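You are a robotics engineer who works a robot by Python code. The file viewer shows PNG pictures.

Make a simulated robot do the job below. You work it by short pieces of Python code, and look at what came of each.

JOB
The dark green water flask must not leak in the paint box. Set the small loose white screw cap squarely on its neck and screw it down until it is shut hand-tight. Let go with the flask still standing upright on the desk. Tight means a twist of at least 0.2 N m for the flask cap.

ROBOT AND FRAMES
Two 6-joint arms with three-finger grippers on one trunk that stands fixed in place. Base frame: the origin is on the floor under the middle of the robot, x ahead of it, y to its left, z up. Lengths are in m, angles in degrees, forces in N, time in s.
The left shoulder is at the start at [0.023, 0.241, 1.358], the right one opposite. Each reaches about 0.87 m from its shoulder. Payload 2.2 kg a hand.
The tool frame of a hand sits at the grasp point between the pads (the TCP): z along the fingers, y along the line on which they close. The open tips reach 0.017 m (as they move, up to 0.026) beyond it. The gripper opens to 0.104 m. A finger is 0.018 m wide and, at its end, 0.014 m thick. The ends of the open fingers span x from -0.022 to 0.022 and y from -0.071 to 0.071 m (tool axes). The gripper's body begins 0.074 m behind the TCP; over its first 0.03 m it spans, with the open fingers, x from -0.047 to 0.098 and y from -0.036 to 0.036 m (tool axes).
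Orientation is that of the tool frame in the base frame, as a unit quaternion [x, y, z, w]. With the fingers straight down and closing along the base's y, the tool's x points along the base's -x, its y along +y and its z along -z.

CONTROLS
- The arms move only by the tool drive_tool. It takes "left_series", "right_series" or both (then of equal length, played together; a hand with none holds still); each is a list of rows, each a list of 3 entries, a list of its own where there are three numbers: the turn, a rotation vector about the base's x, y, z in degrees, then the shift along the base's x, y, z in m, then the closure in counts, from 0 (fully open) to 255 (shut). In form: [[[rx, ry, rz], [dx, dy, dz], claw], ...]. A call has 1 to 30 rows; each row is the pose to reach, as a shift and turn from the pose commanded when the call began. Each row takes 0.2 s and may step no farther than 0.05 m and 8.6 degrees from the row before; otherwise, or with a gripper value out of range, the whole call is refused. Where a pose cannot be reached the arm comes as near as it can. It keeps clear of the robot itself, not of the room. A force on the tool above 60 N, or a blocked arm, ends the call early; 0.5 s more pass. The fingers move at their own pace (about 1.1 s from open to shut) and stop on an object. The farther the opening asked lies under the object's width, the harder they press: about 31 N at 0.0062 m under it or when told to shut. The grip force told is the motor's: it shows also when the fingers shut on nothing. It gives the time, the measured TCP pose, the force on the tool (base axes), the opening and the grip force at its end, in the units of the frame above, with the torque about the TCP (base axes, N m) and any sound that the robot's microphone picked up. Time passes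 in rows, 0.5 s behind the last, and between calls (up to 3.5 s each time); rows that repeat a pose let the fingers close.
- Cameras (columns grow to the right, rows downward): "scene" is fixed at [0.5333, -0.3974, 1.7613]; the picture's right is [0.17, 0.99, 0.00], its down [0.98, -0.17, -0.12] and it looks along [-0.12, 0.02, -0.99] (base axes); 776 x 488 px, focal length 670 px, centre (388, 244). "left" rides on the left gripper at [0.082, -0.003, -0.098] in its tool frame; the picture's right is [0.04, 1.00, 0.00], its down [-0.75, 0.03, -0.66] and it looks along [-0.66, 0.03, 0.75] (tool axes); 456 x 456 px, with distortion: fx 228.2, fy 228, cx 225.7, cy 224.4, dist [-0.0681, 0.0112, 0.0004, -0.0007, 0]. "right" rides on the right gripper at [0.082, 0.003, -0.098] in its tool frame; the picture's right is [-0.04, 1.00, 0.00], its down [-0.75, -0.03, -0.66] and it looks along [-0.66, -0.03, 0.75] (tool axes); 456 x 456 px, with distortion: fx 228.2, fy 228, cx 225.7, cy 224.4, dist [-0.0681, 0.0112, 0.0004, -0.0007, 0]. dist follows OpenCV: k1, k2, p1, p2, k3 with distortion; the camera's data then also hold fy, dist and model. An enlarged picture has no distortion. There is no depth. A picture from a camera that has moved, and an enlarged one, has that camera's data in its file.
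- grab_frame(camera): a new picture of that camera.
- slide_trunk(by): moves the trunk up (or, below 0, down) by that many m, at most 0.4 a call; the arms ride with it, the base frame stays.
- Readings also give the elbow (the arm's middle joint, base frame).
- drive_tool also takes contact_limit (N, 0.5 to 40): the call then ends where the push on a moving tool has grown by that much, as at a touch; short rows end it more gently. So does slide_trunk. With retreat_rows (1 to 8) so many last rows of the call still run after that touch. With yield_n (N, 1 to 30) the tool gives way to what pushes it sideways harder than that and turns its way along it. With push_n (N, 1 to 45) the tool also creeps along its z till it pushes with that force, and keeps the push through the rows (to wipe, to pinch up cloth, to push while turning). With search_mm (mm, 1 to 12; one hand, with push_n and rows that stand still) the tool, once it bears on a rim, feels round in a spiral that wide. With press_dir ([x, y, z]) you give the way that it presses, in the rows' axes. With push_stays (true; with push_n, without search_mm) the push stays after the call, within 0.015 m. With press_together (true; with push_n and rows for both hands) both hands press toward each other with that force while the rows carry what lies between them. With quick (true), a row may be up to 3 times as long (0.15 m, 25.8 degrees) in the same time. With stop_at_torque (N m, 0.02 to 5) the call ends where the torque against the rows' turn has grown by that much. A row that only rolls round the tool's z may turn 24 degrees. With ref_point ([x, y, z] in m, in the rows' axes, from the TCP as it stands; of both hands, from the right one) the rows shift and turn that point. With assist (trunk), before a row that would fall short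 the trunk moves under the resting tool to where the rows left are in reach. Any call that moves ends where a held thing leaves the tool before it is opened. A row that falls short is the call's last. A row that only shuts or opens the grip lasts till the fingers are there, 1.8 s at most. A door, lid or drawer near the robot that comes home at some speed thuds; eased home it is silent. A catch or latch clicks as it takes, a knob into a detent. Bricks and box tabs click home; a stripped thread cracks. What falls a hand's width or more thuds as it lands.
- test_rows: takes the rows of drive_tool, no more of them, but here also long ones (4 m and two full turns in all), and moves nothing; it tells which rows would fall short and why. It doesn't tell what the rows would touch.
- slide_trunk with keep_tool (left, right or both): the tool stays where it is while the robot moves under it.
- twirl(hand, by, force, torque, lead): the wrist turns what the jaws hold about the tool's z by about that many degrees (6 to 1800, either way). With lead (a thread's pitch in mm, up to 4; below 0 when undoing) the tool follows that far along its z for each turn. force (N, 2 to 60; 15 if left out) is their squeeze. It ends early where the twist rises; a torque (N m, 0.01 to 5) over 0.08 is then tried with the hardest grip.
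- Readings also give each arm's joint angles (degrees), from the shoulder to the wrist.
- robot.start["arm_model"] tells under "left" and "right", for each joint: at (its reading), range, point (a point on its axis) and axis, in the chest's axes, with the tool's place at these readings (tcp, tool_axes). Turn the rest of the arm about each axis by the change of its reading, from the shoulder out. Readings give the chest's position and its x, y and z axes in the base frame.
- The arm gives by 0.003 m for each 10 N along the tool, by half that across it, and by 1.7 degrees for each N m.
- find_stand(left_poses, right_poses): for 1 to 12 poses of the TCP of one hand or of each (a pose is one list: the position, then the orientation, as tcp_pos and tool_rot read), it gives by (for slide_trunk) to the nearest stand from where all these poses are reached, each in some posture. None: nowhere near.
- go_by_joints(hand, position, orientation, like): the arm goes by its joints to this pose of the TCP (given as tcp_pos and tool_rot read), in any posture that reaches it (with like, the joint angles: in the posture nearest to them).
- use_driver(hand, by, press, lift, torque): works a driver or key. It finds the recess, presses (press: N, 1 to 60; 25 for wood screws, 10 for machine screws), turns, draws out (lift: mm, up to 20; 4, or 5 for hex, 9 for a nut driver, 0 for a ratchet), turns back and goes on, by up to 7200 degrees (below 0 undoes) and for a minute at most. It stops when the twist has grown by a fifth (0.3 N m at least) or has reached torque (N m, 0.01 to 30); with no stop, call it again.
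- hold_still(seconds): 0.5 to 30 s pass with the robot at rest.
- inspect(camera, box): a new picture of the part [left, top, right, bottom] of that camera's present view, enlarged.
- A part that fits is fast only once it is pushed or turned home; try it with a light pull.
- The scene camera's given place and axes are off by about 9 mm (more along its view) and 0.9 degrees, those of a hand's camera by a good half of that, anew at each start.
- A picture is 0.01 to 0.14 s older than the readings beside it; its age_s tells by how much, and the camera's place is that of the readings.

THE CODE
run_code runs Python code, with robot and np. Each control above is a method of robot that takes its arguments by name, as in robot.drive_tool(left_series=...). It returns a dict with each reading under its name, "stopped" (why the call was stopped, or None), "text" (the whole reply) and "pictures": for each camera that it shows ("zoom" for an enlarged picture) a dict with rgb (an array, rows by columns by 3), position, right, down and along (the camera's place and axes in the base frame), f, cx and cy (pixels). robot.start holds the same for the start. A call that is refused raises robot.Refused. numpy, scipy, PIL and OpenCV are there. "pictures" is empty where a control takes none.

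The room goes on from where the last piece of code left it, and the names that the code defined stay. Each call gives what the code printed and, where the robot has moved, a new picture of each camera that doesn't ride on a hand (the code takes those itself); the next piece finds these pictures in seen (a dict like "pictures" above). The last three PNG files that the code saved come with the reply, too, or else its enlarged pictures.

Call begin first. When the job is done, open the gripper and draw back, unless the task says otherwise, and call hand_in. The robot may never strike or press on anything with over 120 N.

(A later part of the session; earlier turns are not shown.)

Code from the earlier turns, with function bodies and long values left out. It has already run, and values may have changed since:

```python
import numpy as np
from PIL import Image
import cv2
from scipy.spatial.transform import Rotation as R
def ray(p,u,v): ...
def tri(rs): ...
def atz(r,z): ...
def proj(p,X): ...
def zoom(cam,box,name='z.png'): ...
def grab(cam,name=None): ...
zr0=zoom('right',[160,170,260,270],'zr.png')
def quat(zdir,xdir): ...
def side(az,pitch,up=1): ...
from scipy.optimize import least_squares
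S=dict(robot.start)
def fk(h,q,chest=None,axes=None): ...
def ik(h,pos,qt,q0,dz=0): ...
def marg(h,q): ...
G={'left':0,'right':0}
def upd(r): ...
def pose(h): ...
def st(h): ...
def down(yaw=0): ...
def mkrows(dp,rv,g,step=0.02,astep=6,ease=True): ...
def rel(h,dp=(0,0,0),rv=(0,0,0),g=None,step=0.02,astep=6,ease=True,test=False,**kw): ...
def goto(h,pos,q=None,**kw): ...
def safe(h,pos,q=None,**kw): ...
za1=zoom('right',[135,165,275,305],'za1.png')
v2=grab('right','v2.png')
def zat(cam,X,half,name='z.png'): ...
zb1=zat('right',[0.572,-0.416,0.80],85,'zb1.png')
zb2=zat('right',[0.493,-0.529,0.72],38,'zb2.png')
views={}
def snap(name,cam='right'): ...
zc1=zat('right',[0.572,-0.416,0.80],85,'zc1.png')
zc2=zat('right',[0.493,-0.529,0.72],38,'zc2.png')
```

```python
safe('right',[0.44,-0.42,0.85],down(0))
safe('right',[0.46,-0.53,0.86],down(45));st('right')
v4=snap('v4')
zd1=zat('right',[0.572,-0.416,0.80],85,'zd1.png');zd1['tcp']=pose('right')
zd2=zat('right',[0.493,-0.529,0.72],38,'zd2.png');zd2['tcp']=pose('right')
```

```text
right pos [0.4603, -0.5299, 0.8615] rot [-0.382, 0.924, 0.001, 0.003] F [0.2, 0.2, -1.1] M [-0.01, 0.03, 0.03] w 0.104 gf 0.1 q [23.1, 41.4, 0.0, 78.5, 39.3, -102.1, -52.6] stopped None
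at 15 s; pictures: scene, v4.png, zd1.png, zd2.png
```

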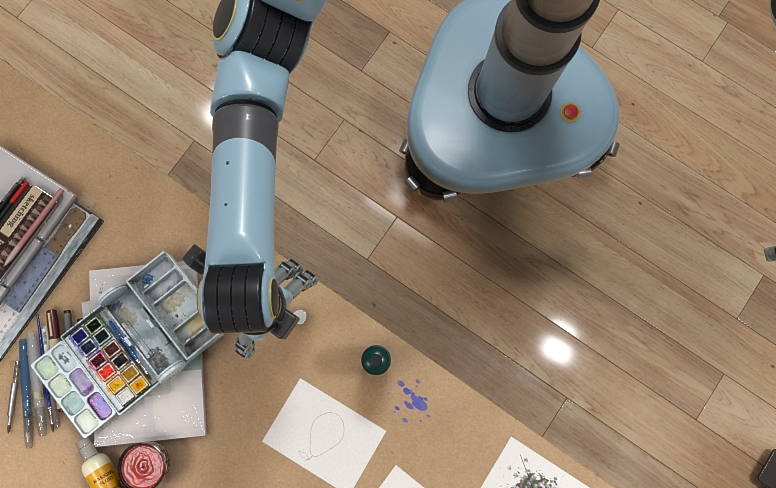

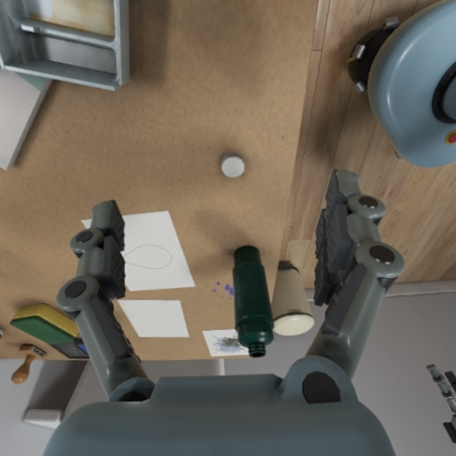

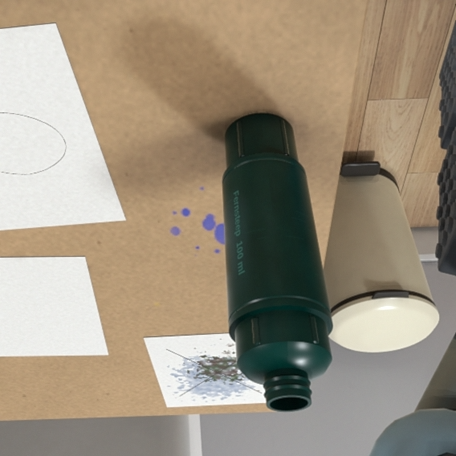

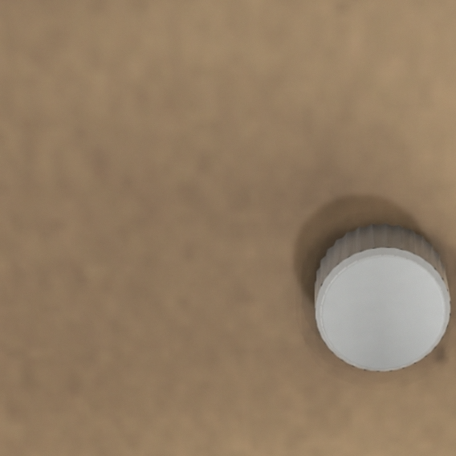

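```python
obs={'cap':[(zr0,65.5,79.5),(za1,68.5,75.5),(zb2,185,217),(zd2,382.5,310)],
'neck':[(zr0,316.5,399),(za1,323,407),(zb1,257,395),(zc1,177.5,444),(zd1,289,402.5)],
'paperA':[(zr0,74,227),(za1,86,215),(zc1,80,239),(zd1,56,23)],
'paperB':[(zr0,199,447),(za1,210,402),(zb1,126,327),(zc1,377,290)],
'blot':[(zr0,416,266),(za1,409,247.5),(zb1,345,172),(zc1,343,65)],
'spot':[(zr0,106,72),(za1,110,68),(zb2,304,202),(zd2,441,355)]}
for n,o in obs.items():
    print(n,tri([ray(*x) for x in o]))
for p in (zb2,zd2,v4): print({k:v for k,v in p.items() if k!='rgb'})
```

```text
cap (array([ 0.4674, -0.5154,  0.7657]), [0.002157551617365619, 0.0008799048553045291, 0.001113261266269129, 0.00221615256022806])
neck (array([ 0.5488, -0.4104,  0.8809]), [0.0019106952398094924, 0.0006822112115259986, 0.0011640081952660358, 0.000678146858249838, 0.0009821072428781632])
paperA (array([ 0.5557, -0.5295,  0.758 ]), [0.0019190959572216023, 0.00016935677891818989, 0.002851252398890539, 0.0027501794124248254])
paperB (array([ 0.7371, -0.4866,  0.7538]), [0.0018251306510877416, 0.0005786241000144849, 0.0019223161662196707, 0.0022067154549037316])
blot (array([ 0.5939, -0.3578,  0.7517]), [0.0022550872734508494, 0.00040177006386729017, 0.0019514864102784506, 0.0021915427973516173])
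spot (array([ 0.4697, -0.4992,  0.757 ]), [0.0022473140484400834, 0.0009114049849209583, 0.001254452934706735, 0.0022652313746757873])
{'position': array([ 0.3715, -0.4168,  0.9562]), 'right': array([0.039 , 0.9993, 0.0006]), 'down': array([ 0.754 , -0.0299,  0.6562]), 'along': array([ 0.6557, -0.0251, -0.7545]), 'f': 1301.2, 'cx': 768.9, 'cy': 529.8, 'age_s': 0.03, 'tcp': (array([ 0.4523, -0.4193,  0.8599]), Rotation.from_matrix(array([[-1.   , -0.002,  0.   ],
                            [-0.002,  1.   ,  0.   ],
                            [-0.   ,  0.   , -1.   ]])))}
{'position': array([ 0.4016, -0.5855,  0.9578]), 'right': array([-0.6753,  0.7375, -0.0002]), 'down': array([0.5543, 0.5078, 0.6595]), 'along': array([ 0.4864,  0.4452, -0.7518]), 'f': 1330.1, 'cx': 338.9, 'cy': 645.2, 'age_s': 0.021, 'tcp': (array([ 0.4603, -0.5299,  0.8615]), Rotation.from_matrix(array([[-0.708 , -0.7061,  0.0048],
                            [-0.7061,  0.7081,  0.0041],
                            [-0.0063, -0.0004, -1.    ]])))}
{'position': array([ 0.4016, -0.5855,  0.9578]), 'right': array([-0.6753,  0.7375, -0.0002]), 'down': array([0.5543, 0.5078, 0.6595]), 'along': array([ 0.4864,  0.4452, -0.7518]), 'f': 228.2, 'cx': 225.7, 'cy': 224.4, 'fy': 228.0, 'dist': array([-0.0681,  0.0112,  0.0004, -0.0007,  0.    ]), 'model': 'radial', 'age_s': 0.021, 'tcp': (array([ 0.4603, -0.5299,  0.8615]), Rotation.from_matrix(array([[-0.708 , -0.7061,  0.0048],
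                            [-0.7061,  0.7081,  0.0041],
                            [-0.0063, -0.0004, -1.    ]])))}
at 15 s; pictures: none, as the robot has not moved
```

```python
def sub(p,u,v,w=5):
    g=cv2.cvtColor(p['rgb'],cv2.COLOR_RGB2GRAY)
    c=cv2.cornerSubPix(g,np.array([[[u,v]]],np.float32),(w,w),(-1,-1),(3,40,0.01))[0,0]
    return (p,float(c[0]),float(c[1])) if np.hypot(c[0]-u,c[1]-v)<3 else (p,u,v)
obs['paperA']=[sub(*x) for x in obs['paperA']];obs['paperB']=[sub(*x) for x in obs['paperB']]
obs['C']=[sub(zc1,358,190),sub(zd1,125,220)]
obs['E']=[sub(za1,210,434),sub(zb1,128,357),sub(zc1,422,308)]
obs['G']=[sub(zb1,373,374),sub(zd1,108,355)]
obs['H']=[sub(zb1,386,345),sub(zd1,144,337)]
obs['blot2']=[(zr0,367,266),(za1,364,248),(zc1,300,102)]
obs['blot3']=[(zr0,423,335),(za1,413,308),(zb1,344,235),(zc1,431,125)]
def corr(p,c):
    # c: rotvec (camera axes) and shift (camera axes)
    M=np.c_[p['right'],p['down'],p['along']]
    U,_,Vt=np.linalg.svd(M);M=U@Vt
    M2=M@R.from_rotvec(c[:3]).as_matrix()
    q=dict(p);q['right'],q['down'],q['along']=M2.T;q['position']=np.array(p['position'])+M@c[3:6]
    return q
names=list(obs)
X0=np.array([tri([ray(*x) for x in obs[n]])[0] for n in names])
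flat=[i for i,n in enumerate(names) if n not in('cap','neck')]
def f(x):
    c=x[:6];X=x[7:].reshape(-1,3);r=[c[:3]/np.radians(0.5),c[3:]/0.004]
    for n,P in zip(names,X):
        for p,u,v in obs[n]:
            q=corr(p,c);o,d=ray(q,u,v)
            e=np.cross(P-o,d);r.append(e/(0.0003+0.001*np.linalg.norm(P-o)))
    r.append((X[flat,2]-x[6])/0.0003)
    return np.concatenate(r)
s=least_squares(f,np.r_[np.zeros(6),0.755,X0.ravel()],loss='soft_l1')
CR=s.x[:6];print(np.degrees(CR[:3]),CR[3:],s.x[6],s.cost)
cov=np.linalg.inv(s.jac.T@s.jac);print(np.sqrt(np.diag(cov))[:13])
for n,P in zip(names,s.x[7:].reshape(-1,3)): print(n,P,np.round(tri([ray(corr(p,CR),u,v) for p,u,v in obs[n]])[1],4))
```

```text
[-0.0438  0.716   0.5418] [0.0009 0.0015 0.0011] 0.7579296190541945 29.95277126026005
[0.0015 0.0018 0.0043 0.0007 0.003  0.0033 0.0044 0.0008 0.0008 0.0045 0.0005 0.0005 0.0043]
cap [ 0.4684 -0.5096  0.7657] [0.0003 0.0003 0.0001 0.0001]
neck [ 0.5494 -0.4068  0.8822] [0.0002 0.0004 0.0004 0.0006 0.0002]
paperA [ 0.5571 -0.5241  0.758 ] [0.0002 0.0004 0.0001 0.0002]
paperB [ 0.7342 -0.4808  0.7579] [0.0004 0.0003 0.0001 0.0001]
blot [ 0.5922 -0.3531  0.7579] [0.0005 0.0004 0.0002 0.0003]
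spot [ 0.4704 -0.4933  0.7579] [0.0003 0.0003 0.0003 0.0001]
C [ 0.6542 -0.4117  0.7579] [0.0002 0.0002]
E [ 0.7744 -0.4842  0.7579] [0.0001 0.0001 0.0001]
G [ 0.8137 -0.3073  0.7579] [0.0002 0.0002]
H [ 0.7715 -0.3051  0.7579] [0.0003 0.0003]
blot2 [ 0.5907 -0.3784  0.7579] [0.0005 0.0004 0.0001]
blot3 [ 0.6435 -0.3483  0.7581] [0.0012 0.0014 0.0023 0.0033]
at 15 s; pictures: none, as the robot has not moved
```

```python
def overlay(p,circles,name,scale=2,gain=1.6,flip=False):
    im=cv2.resize(np.clip(p['rgb'].astype(float)*gain,0,255).astype(np.uint8),None,fx=scale,fy=scale,interpolation=cv2.INTER_CUBIC)
    for c in circles:
        ctr,r=np.array(c[0],float),c[1]
        for a in np.linspace(0,2*np.pi,48,endpoint=False):
            u,v=proj(p,ctr+[r*np.cos(a),r*np.sin(a),0])
            cv2.circle(im,(int(round((u+.5)*scale-.5)),int(round((v+.5)*scale-.5))),1,(255,0,0),-1)
    if flip: im=im[::-1,::-1]
    Image.fromarray(im).save(name)
FX,FY=0.5494,-0.4068
prof=[(0.758,0.0165),(0.780,0.018),(0.845,0.0195),(0.861,0.0175),(0.873,0.008),(0.882,0.0078)]
overlay(corr(zc1,CR),[((FX,FY,z),r) for z,r in prof],'o1.png',flip=True)
overlay(corr(zd1,CR),[((FX,FY,z),r) for z,r in prof],'o2.png',flip=True)
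overlay(corr(zb2,CR),[((0.4684,-0.5096,z),0.0105) for z in (0.758,0.7657)],'o3.png',gain=1.2,flip=True)
```

```text
at 15 s; pictures: o1.png, o2.png, o3.png
```

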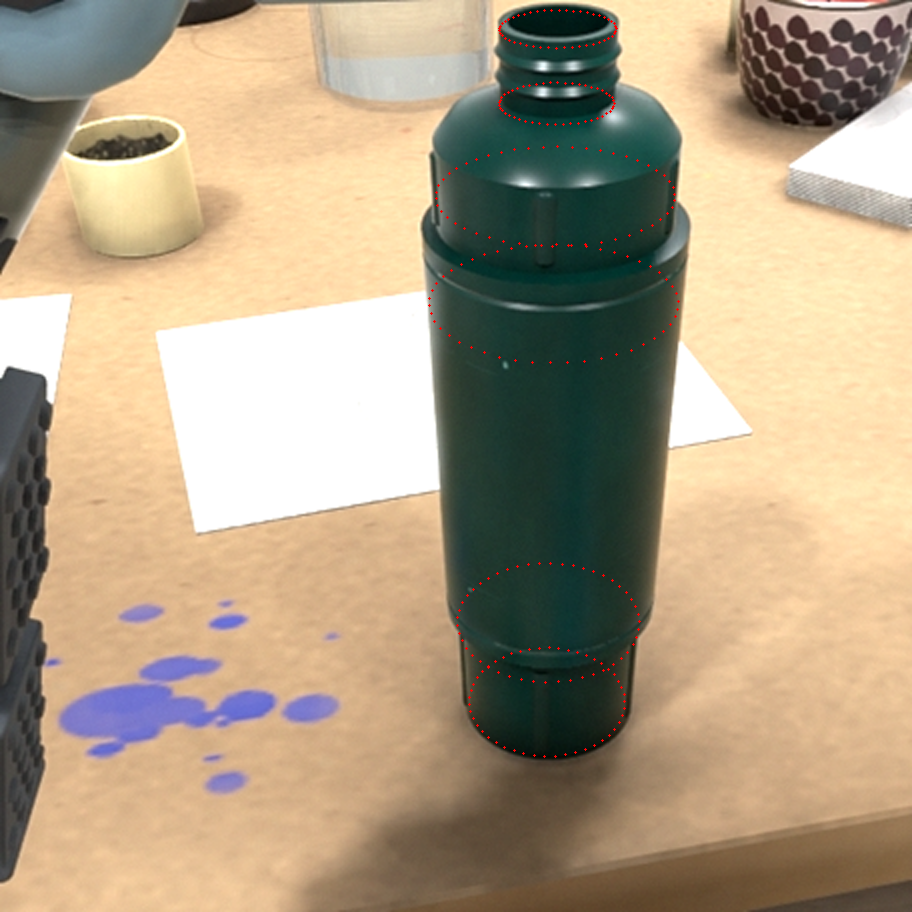

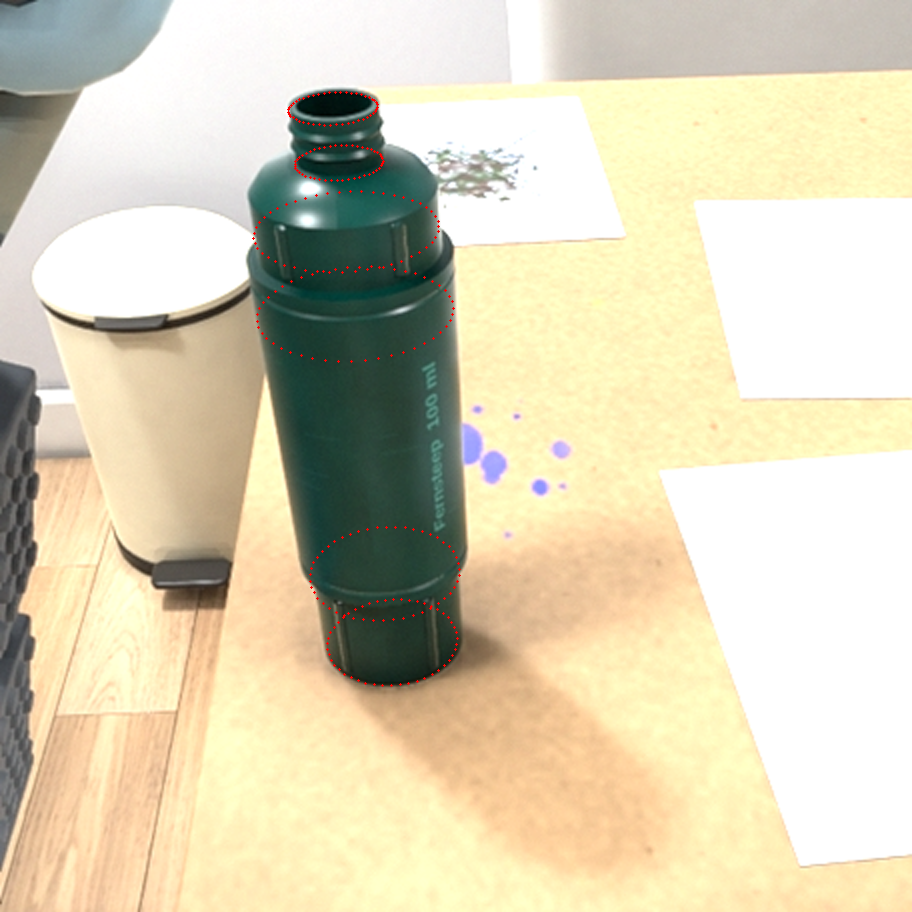

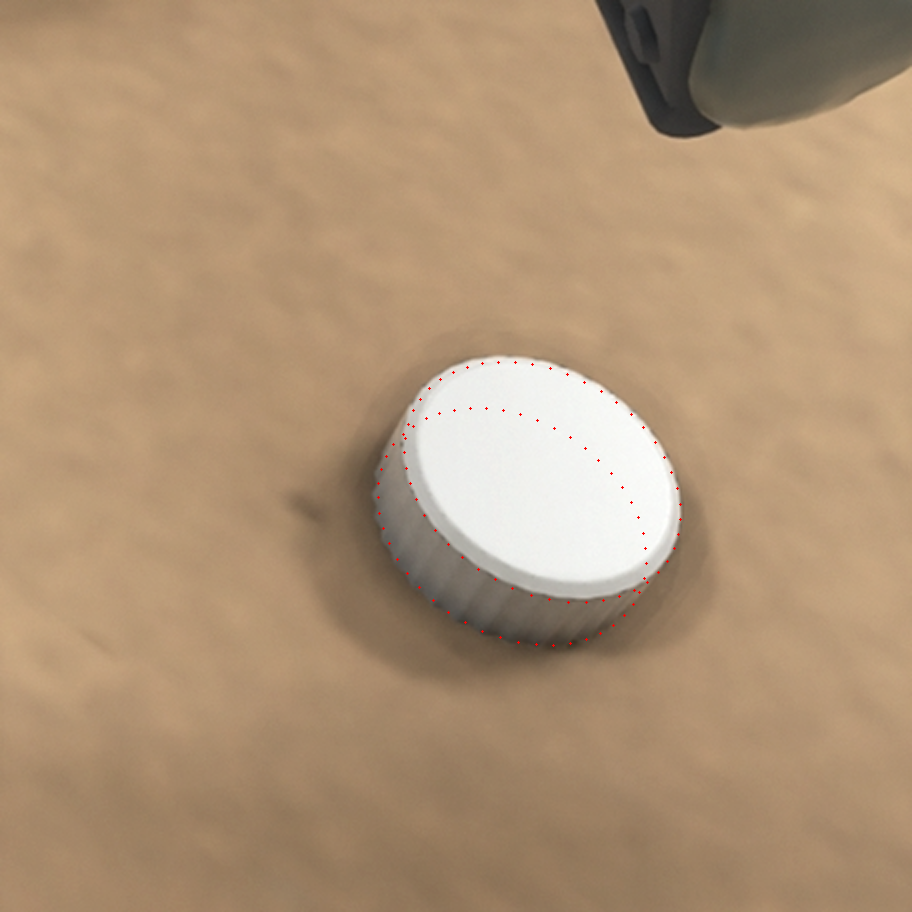

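```python
r=upd(robot.slide_trunk(by=0.09));st('right');st('left');print(S['chest position'],S['chest axes'])
q0=[25,-15,0,80,-15,-105,-120]
print('flask',ik('right',np.array([FX,FY,0.851]),down(120),q0),ik('right',np.array([FX,FY,0.93]),down(120),q0))
print('cap',ik('right',np.array([0.4684,-0.5096,0.783]),down(0),[25,15,0,80,15,-105,0]))
for H in [(0.52,-0.12,0.80),(0.52,-0.12,0.815),(0.53,-0.125,0.815),(0.50,-0.12,0.80),(0.54,-0.12,0.825)]:
    H=np.array(H);print(H)
    for dz in (0.05,0.10,0.135): print('  R',dz,ik('right',H+[0,0,dz],down(120),q0))
    for pitch in (15,20):
        ql_=side(-60,pitch,-1); zl=R.from_quat(ql_).as_matrix()[:,2]
        print('  L',pitch,ik('left',H,ql_,[20,-15,0,50,80,-60,-120]),ik('left',H-0.08*np.array([0.5,-0.866,0]),ql_,[20,-15,0,50,80,-60,-120]))
```

```text
right pos [0.4601, -0.5295, 0.9495] rot [-0.381, 0.924, 0.001, 0.002] F [-0.3, -0.4, 0.4] M [0.02, -0.01, -0.02] w 0.104 gf 0.2 q [23.1, 40.7, 0.0, 77.2, 38.3, -102.3, -53.3] stopped None
left pos [0.5017, 0.2408, 0.9042] rot [0.0, 1.0, 0.0, -0.001] F [-0.5, 0.6, 1.8] M [0.02, -0.01, 0.0] w 0.1041 gf 0.0 q [24.9, -0.1, 0.0, 84.4, -0.1, -108.6, 0.0] stopped None
[0.0029, -0.0005, 1.3457] [[0.9999, 0.0, -0.0125], [0.0, 1.0, 0.0003], [0.0125, -0.0003, 0.9999]]
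flask (array([  36.7,   17.1,    0. ,   51.8,   13.8,  -89.1, -130.5]), 0.0) (array([  36.8,   19.2,    0. ,   65.4,   15.8, -102.6, -128.1]), 0.0)
cap (array([ 26.8,  27.7,   0. ,  48.3,  25.2, -78.4, -18.4]), 0.0)
[ 0.52 -0.12  0.8 ]
  R 0.05 (array([  28.4,  -14.1,    0. ,   66.5,  -12.5,  -94.8, -114.4]), 0.0)
  R 0.1 (array([  29. ,  -15.4,    0. ,   74.4,  -13.9, -103.2, -115.8]), 0.0)
  R 0.135 (array([  30.2,  -16.2,    0. ,   78.7,  -14.8, -108.6, -116.7]), 0.0)
  L 15 (array([  26.2,  -16.7,    0. ,   26.6,   89.4,  -42.5, -126.6]), 0.0) (array([  10.4,  -11.9,    0. ,   53.7,   78.9,  -49.8, -111.4]), 0.0)
  L 20 (array([  22.6,  -17.8,    0. ,   36.2,   74.4,  -40.4, -112.5]), 0.0) (array([   9. ,  -12.9,    0. ,   58.7,   68.4,  -49.1, -102.4]), 0.0)
[ 0.52  -0.12   0.815]
  R 0.05 (array([  28.4,  -14.5,    0. ,   69.1,  -12.9,  -97.4, -114.8]), 0.0)
  R 0.1 (array([  29.5,  -15.7,    0. ,   76.3,  -14.3, -105.5, -116.2]), 0.0)
  R 0.135 (array([  30.9,  -16.5,    0. ,   80.3,  -15.3, -110.9, -117.1]), 0.0)
  L 15 (array([  21.8,  -17.4,    0. ,   37.1,   81.2,  -43. , -117.5]), 0.0) (array([   8.6,  -12.4,    0. ,   59. ,   75.4,  -50.6, -106.9]), 0.0)
  L 20 (array([  19.7,  -18.5,    0. ,   43.7,   68.1,  -42. , -105.7]), 0.0) (array([  7.6, -13.4,   0. ,  63.5,  65.2, -50.4, -98.4]), 0.0)
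[ 0.53  -0.125  0.815]
  R 0.05 (array([  30.3,  -13.5,    0. ,   66.4,  -11.8,  -96.6, -114.6]), 0.0)
  R 0.1 (array([  31.2,  -14.6,    0. ,   73.8,  -13. , -104.8, -115.8]), 0.0)
  R 0.135 (array([  32.6,  -15.3,    0. ,   77.8,  -13.8, -110.1, -116.6]), 0.0)
  L 15 (array([  25.8,  -17.4,    0. ,   30.6,   85.1,  -42.1, -121.4]), 0.0) (array([  10.8,  -12.6,    0. ,   56. ,   76. ,  -49.9, -107.8]), 0.0)
  L 20 (array([  23. ,  -18.5,    0. ,   38.5,   70.8,  -40.7, -108.2]), 0.0) (array([  9.7, -13.7,   0. ,  60.6,  65.6, -49.6, -99. ]), 0.0)
[ 0.5  -0.12  0.8 ]
  R 0.05 (array([  24.4,  -15. ,    0. ,   72.5,  -13.8,  -96.7, -115.5]), 0.0)
  R 0.1 (array([  25.3,  -16.4,    0. ,   79.9,  -15.4, -104.9, -117.1]), 0.0)
  R 0.135 (array([  26.7,  -17.4,    0. ,   84.1,  -16.6, -110.3, -118.1]), 0.0)
  L 15 (array([  19.2,  -17.4,    0. ,   37.6,   82.7,  -43.2, -120.4]), 0.0) (array([   6.3,  -12.3,    0. ,   58.7,   77.2,  -50.5, -110.1]), 0.0)
  L 20 (array([  17. ,  -18.6,    0. ,   44.4,   69.6,  -41.8, -108.6]), 0.0) (array([   5.1,  -13.4,    0. ,   63.5,   66.9,  -49.9, -101.5]), 0.0)
[ 0.54  -0.12   0.825]
  R 0.05 (array([  32.6,  -13.8,    0. ,   64.4,  -11.8,  -96.9, -114. ]), 0.0)
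  R 0.1 (array([  33.6,  -14.9,    0. ,   71.6,  -12.9, -105. , -115.2]), 0.0)
  R 0.135 (array([  35. ,  -15.6,    0. ,   75.6,  -13.7, -110.3, -115.9]), 0.0)
  L 15 (array([  26. ,  -17. ,    0. ,   32.8,   82.7,  -42.6, -117.8]), 0.0) (array([  11.6,  -12.2,    0. ,   57.1,   74.9,  -50.5, -105.3]), 0.0)
  L 20 (array([  23.6,  -18.1,    0. ,   40. ,   69. ,  -41.5, -105.3]), 0.0) (array([ 10.7, -13.2,   0. ,  61.6,  64.7, -50.4, -96.8]), 0.0)
at 17 s; pictures: scene
```

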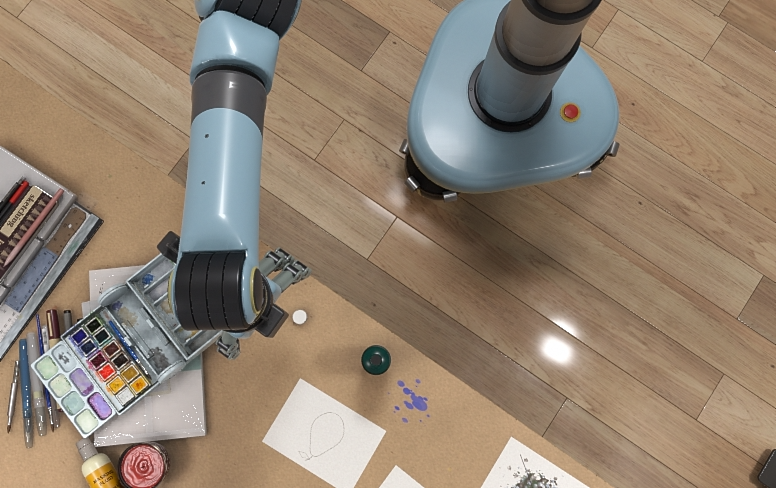

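```python
H=np.array([0.52,-0.12,0.815]);QL=side(-60,15,-1);AP=np.array([0.5,-0.866,0])
r=upd(robot.go_by_joints(hand='left',position=list(map(float,H-0.10*AP)),orientation=list(map(float,QL)),like=[8,-12,0,60,75,-51,-106]));print(r['text'])
l1=snap('l1','left')
```

```text
Traceback (most recent call last):
  File "code17", line 3, in <module>
    r=upd(robot.go_by_joints(hand='left',position=list(map(float,H-0.10*AP)),orientation=list(map(float,QL)),like=[8,-12,0,60,75,-51,-106]));print(r['text'])
          ~~~~~~~~~~~~~~~~~~^^^^^^^^^^^^^^^^^^^^^^^^^^^^^^^^^^^^^^^^^^^^^^^^^^^^^^^^^^^^^^^^^^^^^^^^^^^^^^^^^^^^^^^^^^^^^^^^^^^^^^^^^^^^^^^
Refused: it found no way there; nothing moved
at 17 s; pictures: scene
```

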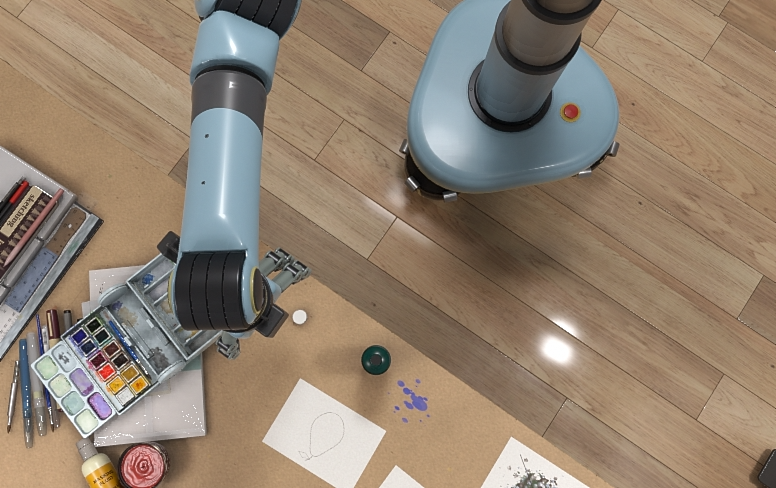

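```python
goto('left',H-0.10*AP,QL,test=True)
for P in (H,H-0.1*AP):
    print(robot.find_stand(left_poses=[list(map(float,np.r_[P,QL]))])['text'])
print(robot.find_stand(left_poses=[list(map(float,np.r_[H,QL]))],right_poses=[list(map(float,np.r_[H+[0,0,0.05],down(120)]))])['text'])
print(robot.find_stand(left_poses=[list(map(float,np.r_[H,QL]))],right_poses=[list(map(float,np.r_[H+[0,0,0.1],down(-60)]))])['text'])
```

```text
left hand would fall short: row 15, 16, 17, 18, 19, 20, 21, 22, 23, 24 (row 15: the arm would meet the robot's body; short by 0.014 m and 4.0 degrees; no clear posture reaches the last pose from here; with assist the robot looks for a place from which the rows are in reach)
by: None
by: None
by: None
by: None
at 17 s; pictures: scene
```

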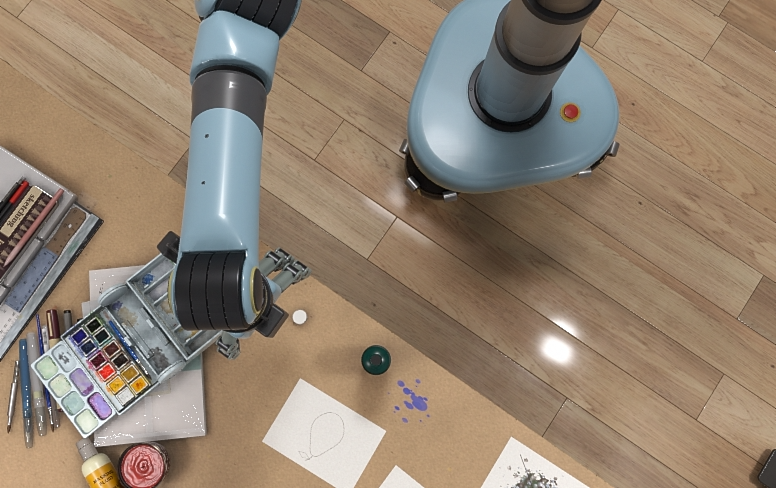

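```python
import time
def fs(h,pos,q):
    r=robot.find_stand(**{h+'_poses':[list(map(float,np.r_[pos,q]))]});return r.get('by')
t=time.time()
for j1 in (0,15,30,45,60):
    out=[]
    for j2 in (-3,-6,-9,-12,-15,-20):
        p,Rm,_=fk('left',[j1,j2,0,50,80,-50,-110])
        out.append(fs('left',p,R.from_matrix(Rm).as_quat()))
    print(j1,out,time.time()-t)
```

```text
0 [-0.1, -0.1, 0.0, None, None, None] 0.44254231452941895
15 [-0.2, -0.1, None, None, None, None] 0.8707263469696045
30 [-0.2, -0.2, -0.5, 0.0, None, None] 1.303161859512329
45 [-0.3, -0.3, -0.3, -0.3, -0.3, None] 1.7824971675872803
60 [-0.1, -0.1, -0.1, -0.1, -0.1, -0.2] 2.2594034671783447
at 17 s; pictures: scene
```

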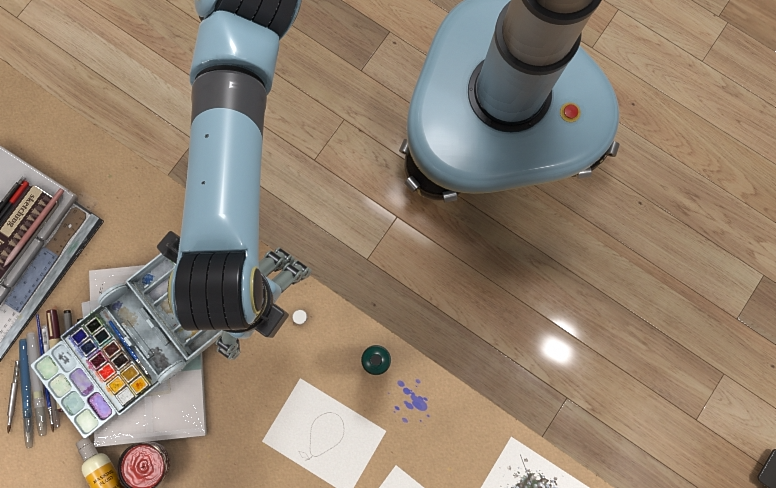

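```python
def tst(h,wps):
    p,Rc=pose(h);rows=[]
    for pos,q in wps:
        rows.append([list(map(float,(R.from_quat(q)*Rc.inv()).as_rotvec(degrees=True))),list(map(float,np.array(pos)-p)),G[h]])
    return robot.test_rows(**{h+'_series':rows})['text']
def cfg(h,q):
    p,Rm,_=fk(h,q);return p,R.from_matrix(Rm).as_quat()
lim={}
for h in ('left','right'):
  for j1 in (15,25,30,35,40,45,50,55,60):
    lo,hi=-23,0
    def Q(j2): return [j1,j2,0,50,0,-90,0]
    for i in range(6):
        m=(lo+hi)/2
        t=tst(h,[cfg(h,Q(3)),cfg(h,Q(m))])
        if 'every row' in t: hi=m
        else: lo=m;tl=t
    lim[h,j1]=hi;print(h,j1,hi,tl[:110])
```

```text
left 15 -8.625 left hand would fall short: row 2 (row 2: the arm would meet the robot's body; short by 0.005 m and 0.0 degree
left 25 -10.421875 left hand would fall short: row 2 (row 2: the arm would meet the robot's body; short by 0.006 m and 0.0 degree
left 30 -12.21875 left hand would fall short: row 2 (row 2: the arm would meet the robot's body; short by 0.006 m and 0.0 degree
left 35 -13.296875 left hand would fall short: row 2 (row 2: the arm would meet the robot's body; short by 0.007 m and 1.0 degree
left 40 -14.734375 left hand would fall short: row 2 (row 2: the arm would meet the robot's body; short by 0.006 m and 0.0 degree
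left 45 -15.453125 left hand would fall short: row 2 (row 2: the arm would meet the robot's body; short by 0.003 m and 0.0 degree
left 50 -16.890625 left hand would fall short: row 2 (row 2: the arm would meet the robot's body; short by 0.008 m and 1.0 degree
left 55 -17.96875 left hand would fall short: row 2 (row 2: the arm would meet the robot's body; short by 0.007 m and 1.0 degree
left 60 -18.6875 left hand would fall short: row 2 (row 2: the arm would meet the robot's body; short by 0.007 m and 1.0 degree
right 15 -8.625 right hand would fall short: row 2 (row 2: the arm would meet the robot's body; short by 0.006 m and 0.0 degre
right 25 -10.78125 right hand would fall short: row 2 (row 2: the arm would meet the robot's body; short by 0.009 m and 1.0 degre
right 30 -11.859375 right hand would fall short: row 2 (row 2: the arm would meet the robot's body; short by 0.003 m and 0.0 degre
right 35 -13.296875 right hand would fall short: row 2 (row 2: the arm would meet the robot's body; short by 0.004 m and 0.0 degre
right 40 -14.734375 right hand would fall short: row 2 (row 2: the arm would meet the robot's body; short by 0.007 m and 1.0 degre
right 45 -15.8125 right hand would fall short: row 2 (row 2: the arm would meet the robot's body; short by 0.006 m and 0.0 degre
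right 50 -16.890625 right hand would fall short: row 2 (row 2: the arm would meet the robot's body; short by 0.005 m and 0.0 degre
right 55 -17.96875 right hand would fall short: row 2 (row 2: the arm would meet the robot's body; short by 0.007 m and 1.0 degre
right 60 -18.6875 right hand would fall short: row 2 (row 2: the arm would meet the robot's body; short by 0.007 m and 1.0 degre
at 17 s; pictures: scene
```

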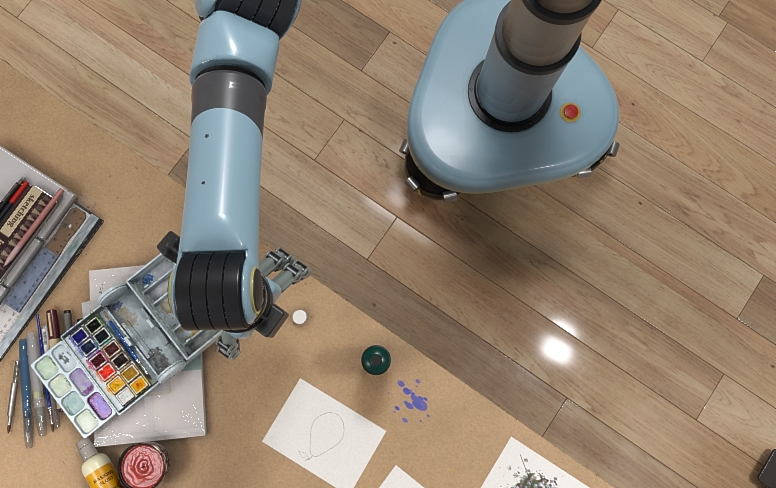

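```python
from scipy.optimize import minimize
def j2lim(j1): return -np.interp(j1,[0,15,25,30,35,40,45,50,55,60,75],[7.5,8.1,10,11.6,12.8,14.1,15.2,16.3,17.3,18.1,20])
def full(x): return np.array([x[0],x[1],0,x[2],x[3],x[4],x[5]])
def solve(pitch,dzs=(0.055,0.115),j4min=14,x0=None,azfix=None):
    n=len(dzs)
    def unpack(x): return x[0],x[1:4]/100,x[4],[full(x[5+6*i:11+6*i]) for i in range(n+1)]
    def eq(x):
        m,Hh,az,qs=unpack(x);r=[]
        for q,h,P,Q in [(qs[0],'left',Hh,side(az,pitch,-1))]+[(qs[i+1],'right',Hh+[0,0,d],down(0)) for i,d in enumerate(dzs)]:
            p,Rm,_=fk(h,q);r+=list((p-P)*100)+list((R.from_matrix(Rm)*R.from_quat(Q).inv()).as_rotvec(degrees=True))
        if azfix is not None: r.append(az-azfix)
        return np.array(r)
    def ineq(x):
        m,Hh,az,qs=unpack(x);r=[]
        for q in qs: r+=[q[1]-j2lim(q[0])-m,(q[3]-j4min)/3-m,(q[5]+114.5)/1.0-m]
        return np.array(r)
    x0=np.r_[0,60,-10,92,-65,[38,-14,25,80,-45,-120],*[[50,-15,50,-10,-105,10]]*n]
    s=minimize(lambda x:-x[0],x0,method='SLSQP',constraints=[{'type':'eq','fun':eq},{'type':'ineq','fun':ineq}],options={'maxiter':150})
    m,Hh,az,qs=unpack(s.x);print('pitch',pitch,s.success,'margin',round(m,2),Hh,'az',round(az,1));[print('   ',q.round(1)) for q in qs]
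for pitch in (0,10,20,30): solve(pitch)
```

```text
pitch 0 True margin 5.31 [ 0.6552 -0.0833  1.0602] az -74.3
    [  49.7  -10.9    0.    29.9   87.7  -65.1 -101.6]
    [  73.7  -14.5    0.    31.    -4.4 -104.5   12.8]
    [  79.7  -14.5    0.    29.9   -2.9 -109.2   13.2]
pitch 10 True margin 5.52 [ 0.6557 -0.0863  1.054 ] az -77.5
    [ 52.3 -11.2   0.   30.5  75.2 -67.  -93.7]
    [  73.1  -14.2    0.    31.    -4.4 -103.9   12.5]
    [  78.8  -14.2    0.    30.5   -3.1 -109.    12.9]
pitch 20 True margin 5.51 [ 0.6557 -0.0862  1.0543] az -80.7
    [ 55.7 -11.9   0.   30.5  63.3 -70.3 -86.9]
    [  73.2  -14.3    0.    31.    -4.4 -104.    12.5]
    [  78.8  -14.2    0.    30.5   -3.1 -109.    12.9]
pitch 30 True margin 5.25 [ 0.6551 -0.0825  1.0618] az -83.8
    [ 59.9 -12.8   0.   29.7  52.4 -74.9 -81.5]
    [  73.8  -14.6    0.    31.    -4.3 -104.6   12.9]
    [  79.9  -14.5    0.    29.7   -2.9 -109.3   13.3]
at 17 s; pictures: none, as the robot has not moved
```

```python
H=np.array([0.648,-0.087,1.045]);AZ=-73;QL=side(AZ,0,1);AP=np.array([np.cos(np.radians(AZ)),np.sin(np.radians(AZ)),0])
for d in (0,0.05,0.1):
    q,e=ik('left',H-d*AP,QL,[45,-10,0,35,85,-60,75]);print(q,e,j2lim(q[0]))
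for d in (0.055,0.1,0.12,0.13):
    q,e=ik('right',H+[0,0,d],down(107),[70,-14,0,35,-5,-105,-95]);print(q,e,j2lim(q[0]))
goto('left',H-0.09*AP,QL,test=True)
print(tst('left',[(H-0.09*AP,QL),(H,QL)]))
print(tst('right',[([FX,FY,0.93],down(107)),([FX,FY,0.853],down(107)),([FX,FY,0.90],down(107)),([0.62,-0.25,1.05],down(107)),(H+[0,0,0.055],down(107)),(H+[0,0,0.125],down(107))]))
```

```text
[ 46.8 -11.5   0.   32.4  87.4 -63.6  77.9] 0.0 -15.595999999999998
[ 39.5  -7.6   0.   46.5  85.9 -67.8  85.2] 0.0 -13.969999999999999
[ 35.   -3.1   0.   54.9  87.7 -71.2  89.2] 0.0 -12.8
[  69.3  -14.6    0.    37.1   -5.5 -106.2  -95. ] 0.0 -19.278
[  73.1  -14.6    0.    37.7   -4.7 -110.6  -94.7] 0.0 -19.759333333333334
[  75.2  -14.6    0.    37.2   -4.2 -112.1  -94.5] 0.0 -20.0
[  76.3  -14.5    0.    36.7   -3.9 -112.8  -94.4] 0.0 -20.0
every row is in reach
every row is in reach
every row is in reach
at 17 s; pictures: scene
```

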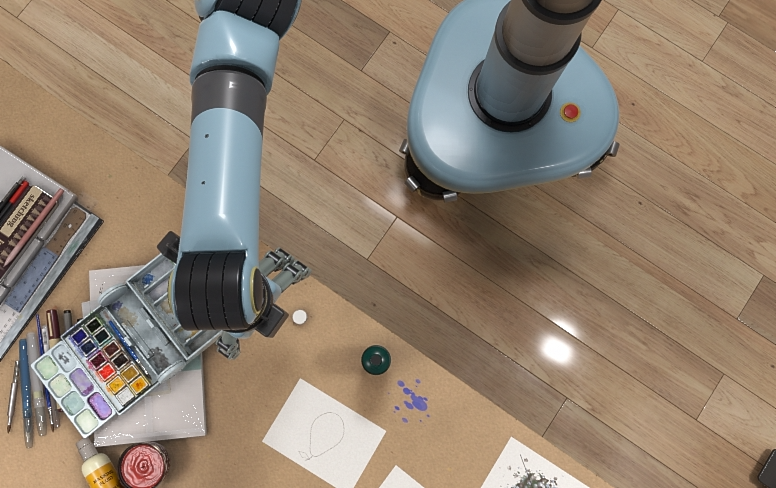

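```python
safe('left',H-0.09*AP,QL,step=0.03,astep=7);st('left')
G['right']=110
safe('right',[0.55,-0.41,0.97],down(107),step=0.03);st('right')
safe('right',H+[0,0,0.055],down(107),step=0.03);st('right')
print(tst('left',[(H-0.04*AP,QL),(H,QL)]))
l1=snap('l1','left');r1=snap('r1','right')
```

```text
left pos [0.622, -0.0007, 1.0466] rot [0.568, -0.424, 0.567, 0.419] F [-0.7, 0.5, 0.6] M [0.0, -0.01, 0.02] w 0.1041 gf 0.0 q [35.7, -4.0, 0.0, 54.2, 86.7, -70.8, 89.0] stopped None
right pos [0.5499, -0.4094, 0.9715] rot [0.804, -0.595, 0.001, 0.001] F [0.0, 0.0, 0.6] M [-0.01, -0.03, -0.03] w 0.0587 gf 0.0 q [38.4, 20.5, 0.0, 69.8, 16.8, -108.6, -114.4] stopped None
right pos [0.6463, -0.0865, 1.0986] rot [0.803, -0.595, 0.001, 0.003] F [0.7, -0.4, 0.0] M [-0.01, -0.02, -0.01] w 0.0587 gf 0.0 q [68.7, -14.7, 0.0, 38.1, -5.9, -106.9, -95.0] stopped None
every row is in reach
at 31 s; pictures: scene, l1.png, r1.png
```

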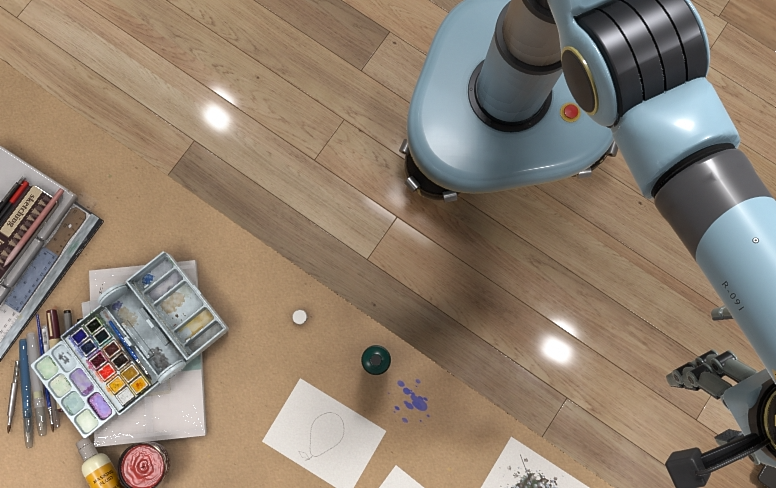

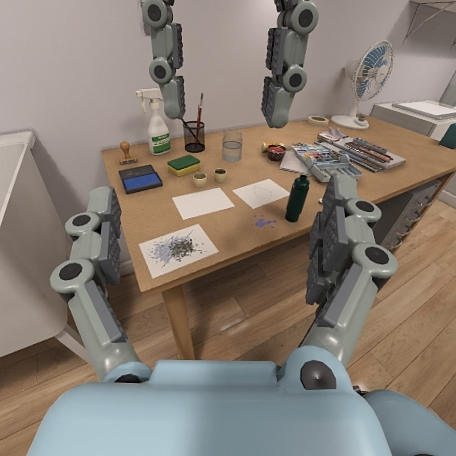

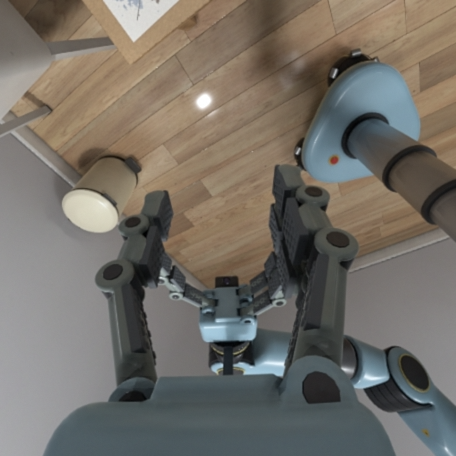

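```python
G['left']=90
safe('left',H,QL,contact_limit=5);st('left')
rel('left',g=157);st('left')
l2=snap('l2','left');r2=snap('r2','right')
G['right']=195
print(tst('right',[(H+[0,0,0.10],down(y)) for y in (107,150,107,50,0,-50,-100,-140)]))
G['right']=110
```

```text
left pos [0.6484, -0.0875, 1.0446] rot [0.567, -0.421, 0.569, 0.422] F [0.1, 0.6, 1.0] M [-0.01, 0.02, 0.02] w 0.0667 gf 0.1 q [46.7, -11.6, 0.0, 32.2, 87.5, -63.7, 77.5] stopped None
left pos [0.6479, -0.0874, 1.0451] rot [0.571, -0.418, 0.566, 0.423] F [0.2, 0.0, -0.4] M [-0.04, 0.03, 0.01] w 0.04 gf 0.1 q [46.4, -11.7, 0.0, 33.1, 86.9, -63.7, 78.8] stopped None
right hand would fall short: row 7, 8 (row 7: joint 6 at its end (1 is at the shoulder); short by 0.001 m and 75.0 degrees; another posture of the arm reaches the last pose; with assist the robot looks for a place from which the rows are in reach)
at 36 s; pictures: scene, l2.png, r2.png
```

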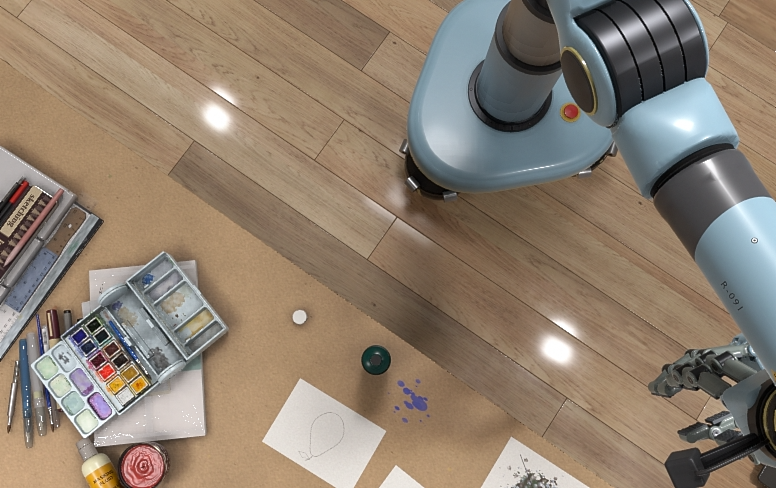

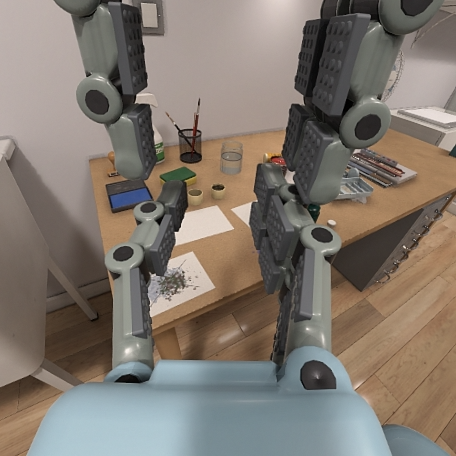

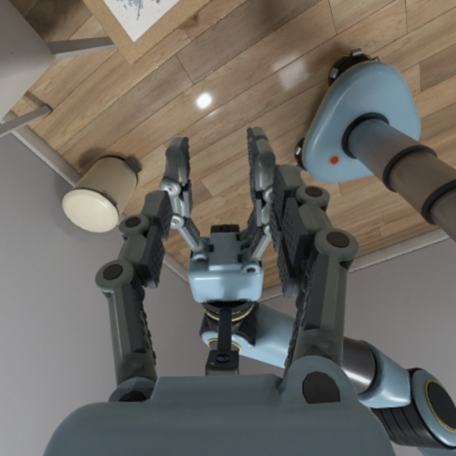

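```python
rel('left',g=80)
safe('left',H-0.09*AP,QL);st('left')
G['right']=90
safe('right',[FX,FY,0.93],down(107),step=0.03)
safe('right',[FX,FY,0.92],down(107));st('right')
r3=snap('r3')
ze1=zat('right',[FX,FY,0.84],75,'ze1.png');ze1['tcp']=pose('right')
prof=[(0.758,0.0175),(0.785,0.020),(0.855,0.020),(0.866,0.0175),(0.882,0.008)]
overlay(corr(ze1,CR),[((FX,FY,z),r) for z,r in prof],'o1.png',flip=True)
```

```text
left pos [0.6219, -0.0012, 1.044] rot [0.572, -0.42, 0.567, 0.42] F [-0.6, 0.7, -0.2] M [0.0, 0.0, -0.01] w 0.0708 gf 0.1 q [35.5, -4.1, 0.0, 54.0, 86.8, -70.6, 89.1] stopped None
right pos [0.5517, -0.407, 0.9201] rot [0.804, -0.595, 0.0, 0.0] F [0.0, -0.1, 0.0] M [0.03, 0.01, 0.02] w 0.0674 gf 0.0 q [36.5, 18.9, 0.0, 64.1, 15.5, -101.1, -115.3] stopped None
at 43 s; pictures: scene, r3.png, ze1.png, o1.png
```

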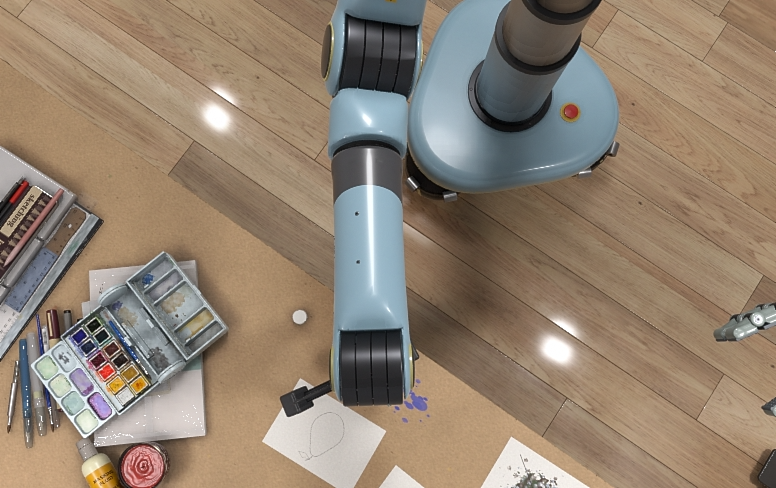

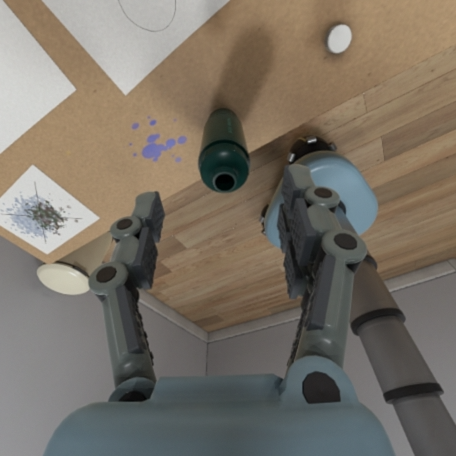

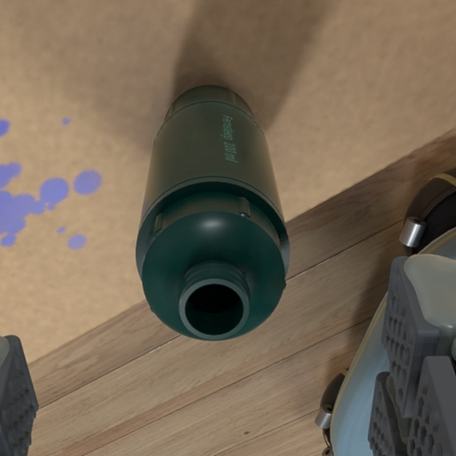

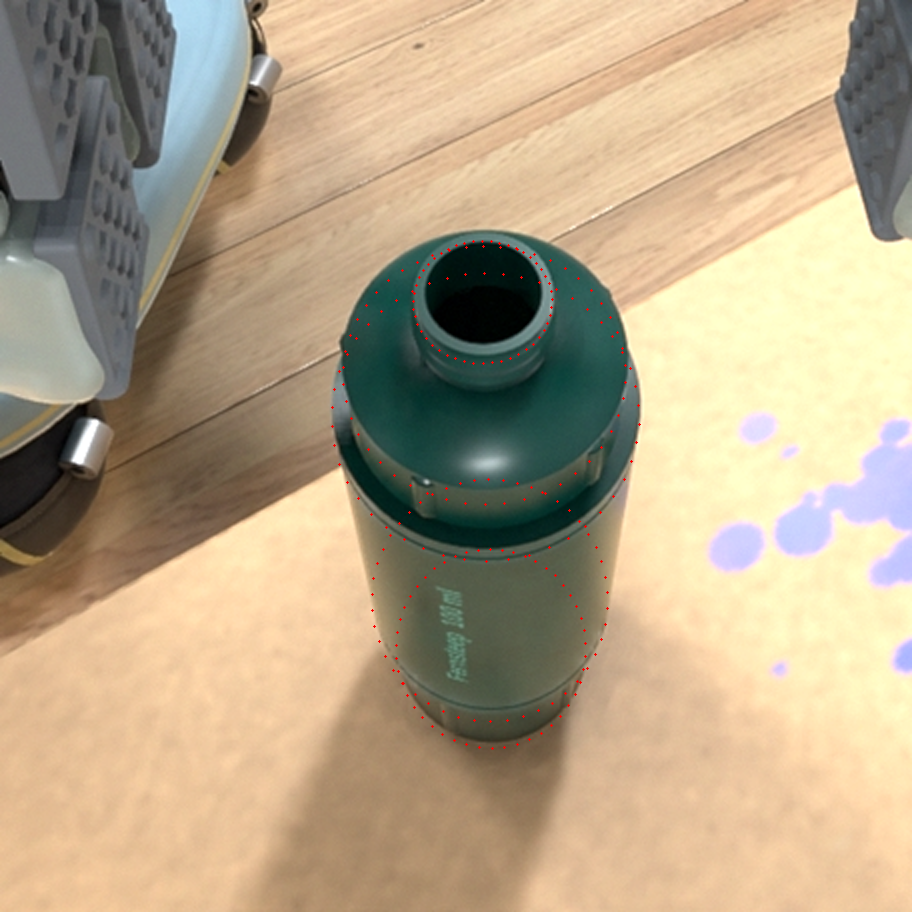

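```python
obs['neck'].append((ze1,214,309.5));obs['blot'].append((ze1,77,242));obs['blot2'].append((ze1,88,182))
obs['C'].append(sub(r3,126,94,3));obs['G'].append(sub(r3,76,90,3));obs['H'].append(sub(r3,33,165,3));obs['cap'].append((r3,339.8,39.5))
s=least_squares(f,s.x,loss='soft_l1')
CR=s.x[:6];print(np.degrees(CR[:3]),CR[3:],s.x[6],s.cost)
for n,P in zip(names,s.x[7:].reshape(-1,3)): print(n,P,np.round(tri([ray(corr(p,CR),u,v) for p,u,v in obs[n]])[1],4))
PT=dict(zip(names,s.x[7:].reshape(-1,3)));ZD=s.x[6]
FX,FY=PT['neck'][:2]
safe('right',[FX,FY,0.89],down(107),step=0.01);st('right')
safe('right',[FX,FY,ZD+0.094],down(107),step=0.01,contact_limit=3);st('right')
r4=snap('r4')
```

```text
[-0.0375  0.7364  0.4263] [0.0009 0.0008 0.0009] 0.7571932626152389 304.1915878933544
cap [ 0.4682 -0.5098  0.7647] [0.0003 0.0003 0.0001 0.0001 0.0001]
neck [ 0.5493 -0.4064  0.8816] [0.0004 0.0005 0.0004 0.0008 0.0002 0.0001]
paperA [ 0.5572 -0.5242  0.7572] [0.0001 0.0005 0.0002 0.0002]
paperB [ 0.7345 -0.4804  0.7571] [0.0002 0.0003 0.0001 0.    ]
blot [ 0.5919 -0.3526  0.7572] [0.0004 0.0006 0.0002 0.0003 0.0006]
spot [ 0.4701 -0.4935  0.7571] [0.0003 0.0003 0.0003 0.0001]
C [ 0.6545 -0.4111  0.7571] [0.0003 0.0001 0.0003]
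E [ 0.7748 -0.4838  0.7571] [0.0002 0.0001 0.0001]
G [ 0.8095 -0.3092  0.7573] [0.0438 0.0112 0.0365]
H [ 0.7716 -0.3039  0.7572] [0.0006 0.0004 0.0008]
blot2 [ 0.5907 -0.378   0.7572] [0.0004 0.0004 0.     0.0001]
blot3 [ 0.6431 -0.3478  0.7574] [0.0011 0.0015 0.0023 0.0034]
right pos [0.5464, -0.4065, 0.89] rot [0.804, -0.595, 0.0, 0.0] F [0.3, -0.1, -0.3] M [0.01, 0.01, 0.01] w 0.0674 gf 0.0 q [35.3, 18.4, 0.0, 60.9, 15.1, -96.6, -115.8] stopped None
right pos [0.5498, -0.4061, 0.852] rot [0.804, -0.595, 0.0, 0.0] F [-0.1, -0.2, 0.0] M [0.0, 0.01, 0.04] w 0.0674 gf 0.0 q [36.5, 17.0, 0.0, 52.3, 13.7, -89.3, -117.3] stopped None
at 47 s; pictures: scene, r4.png
```

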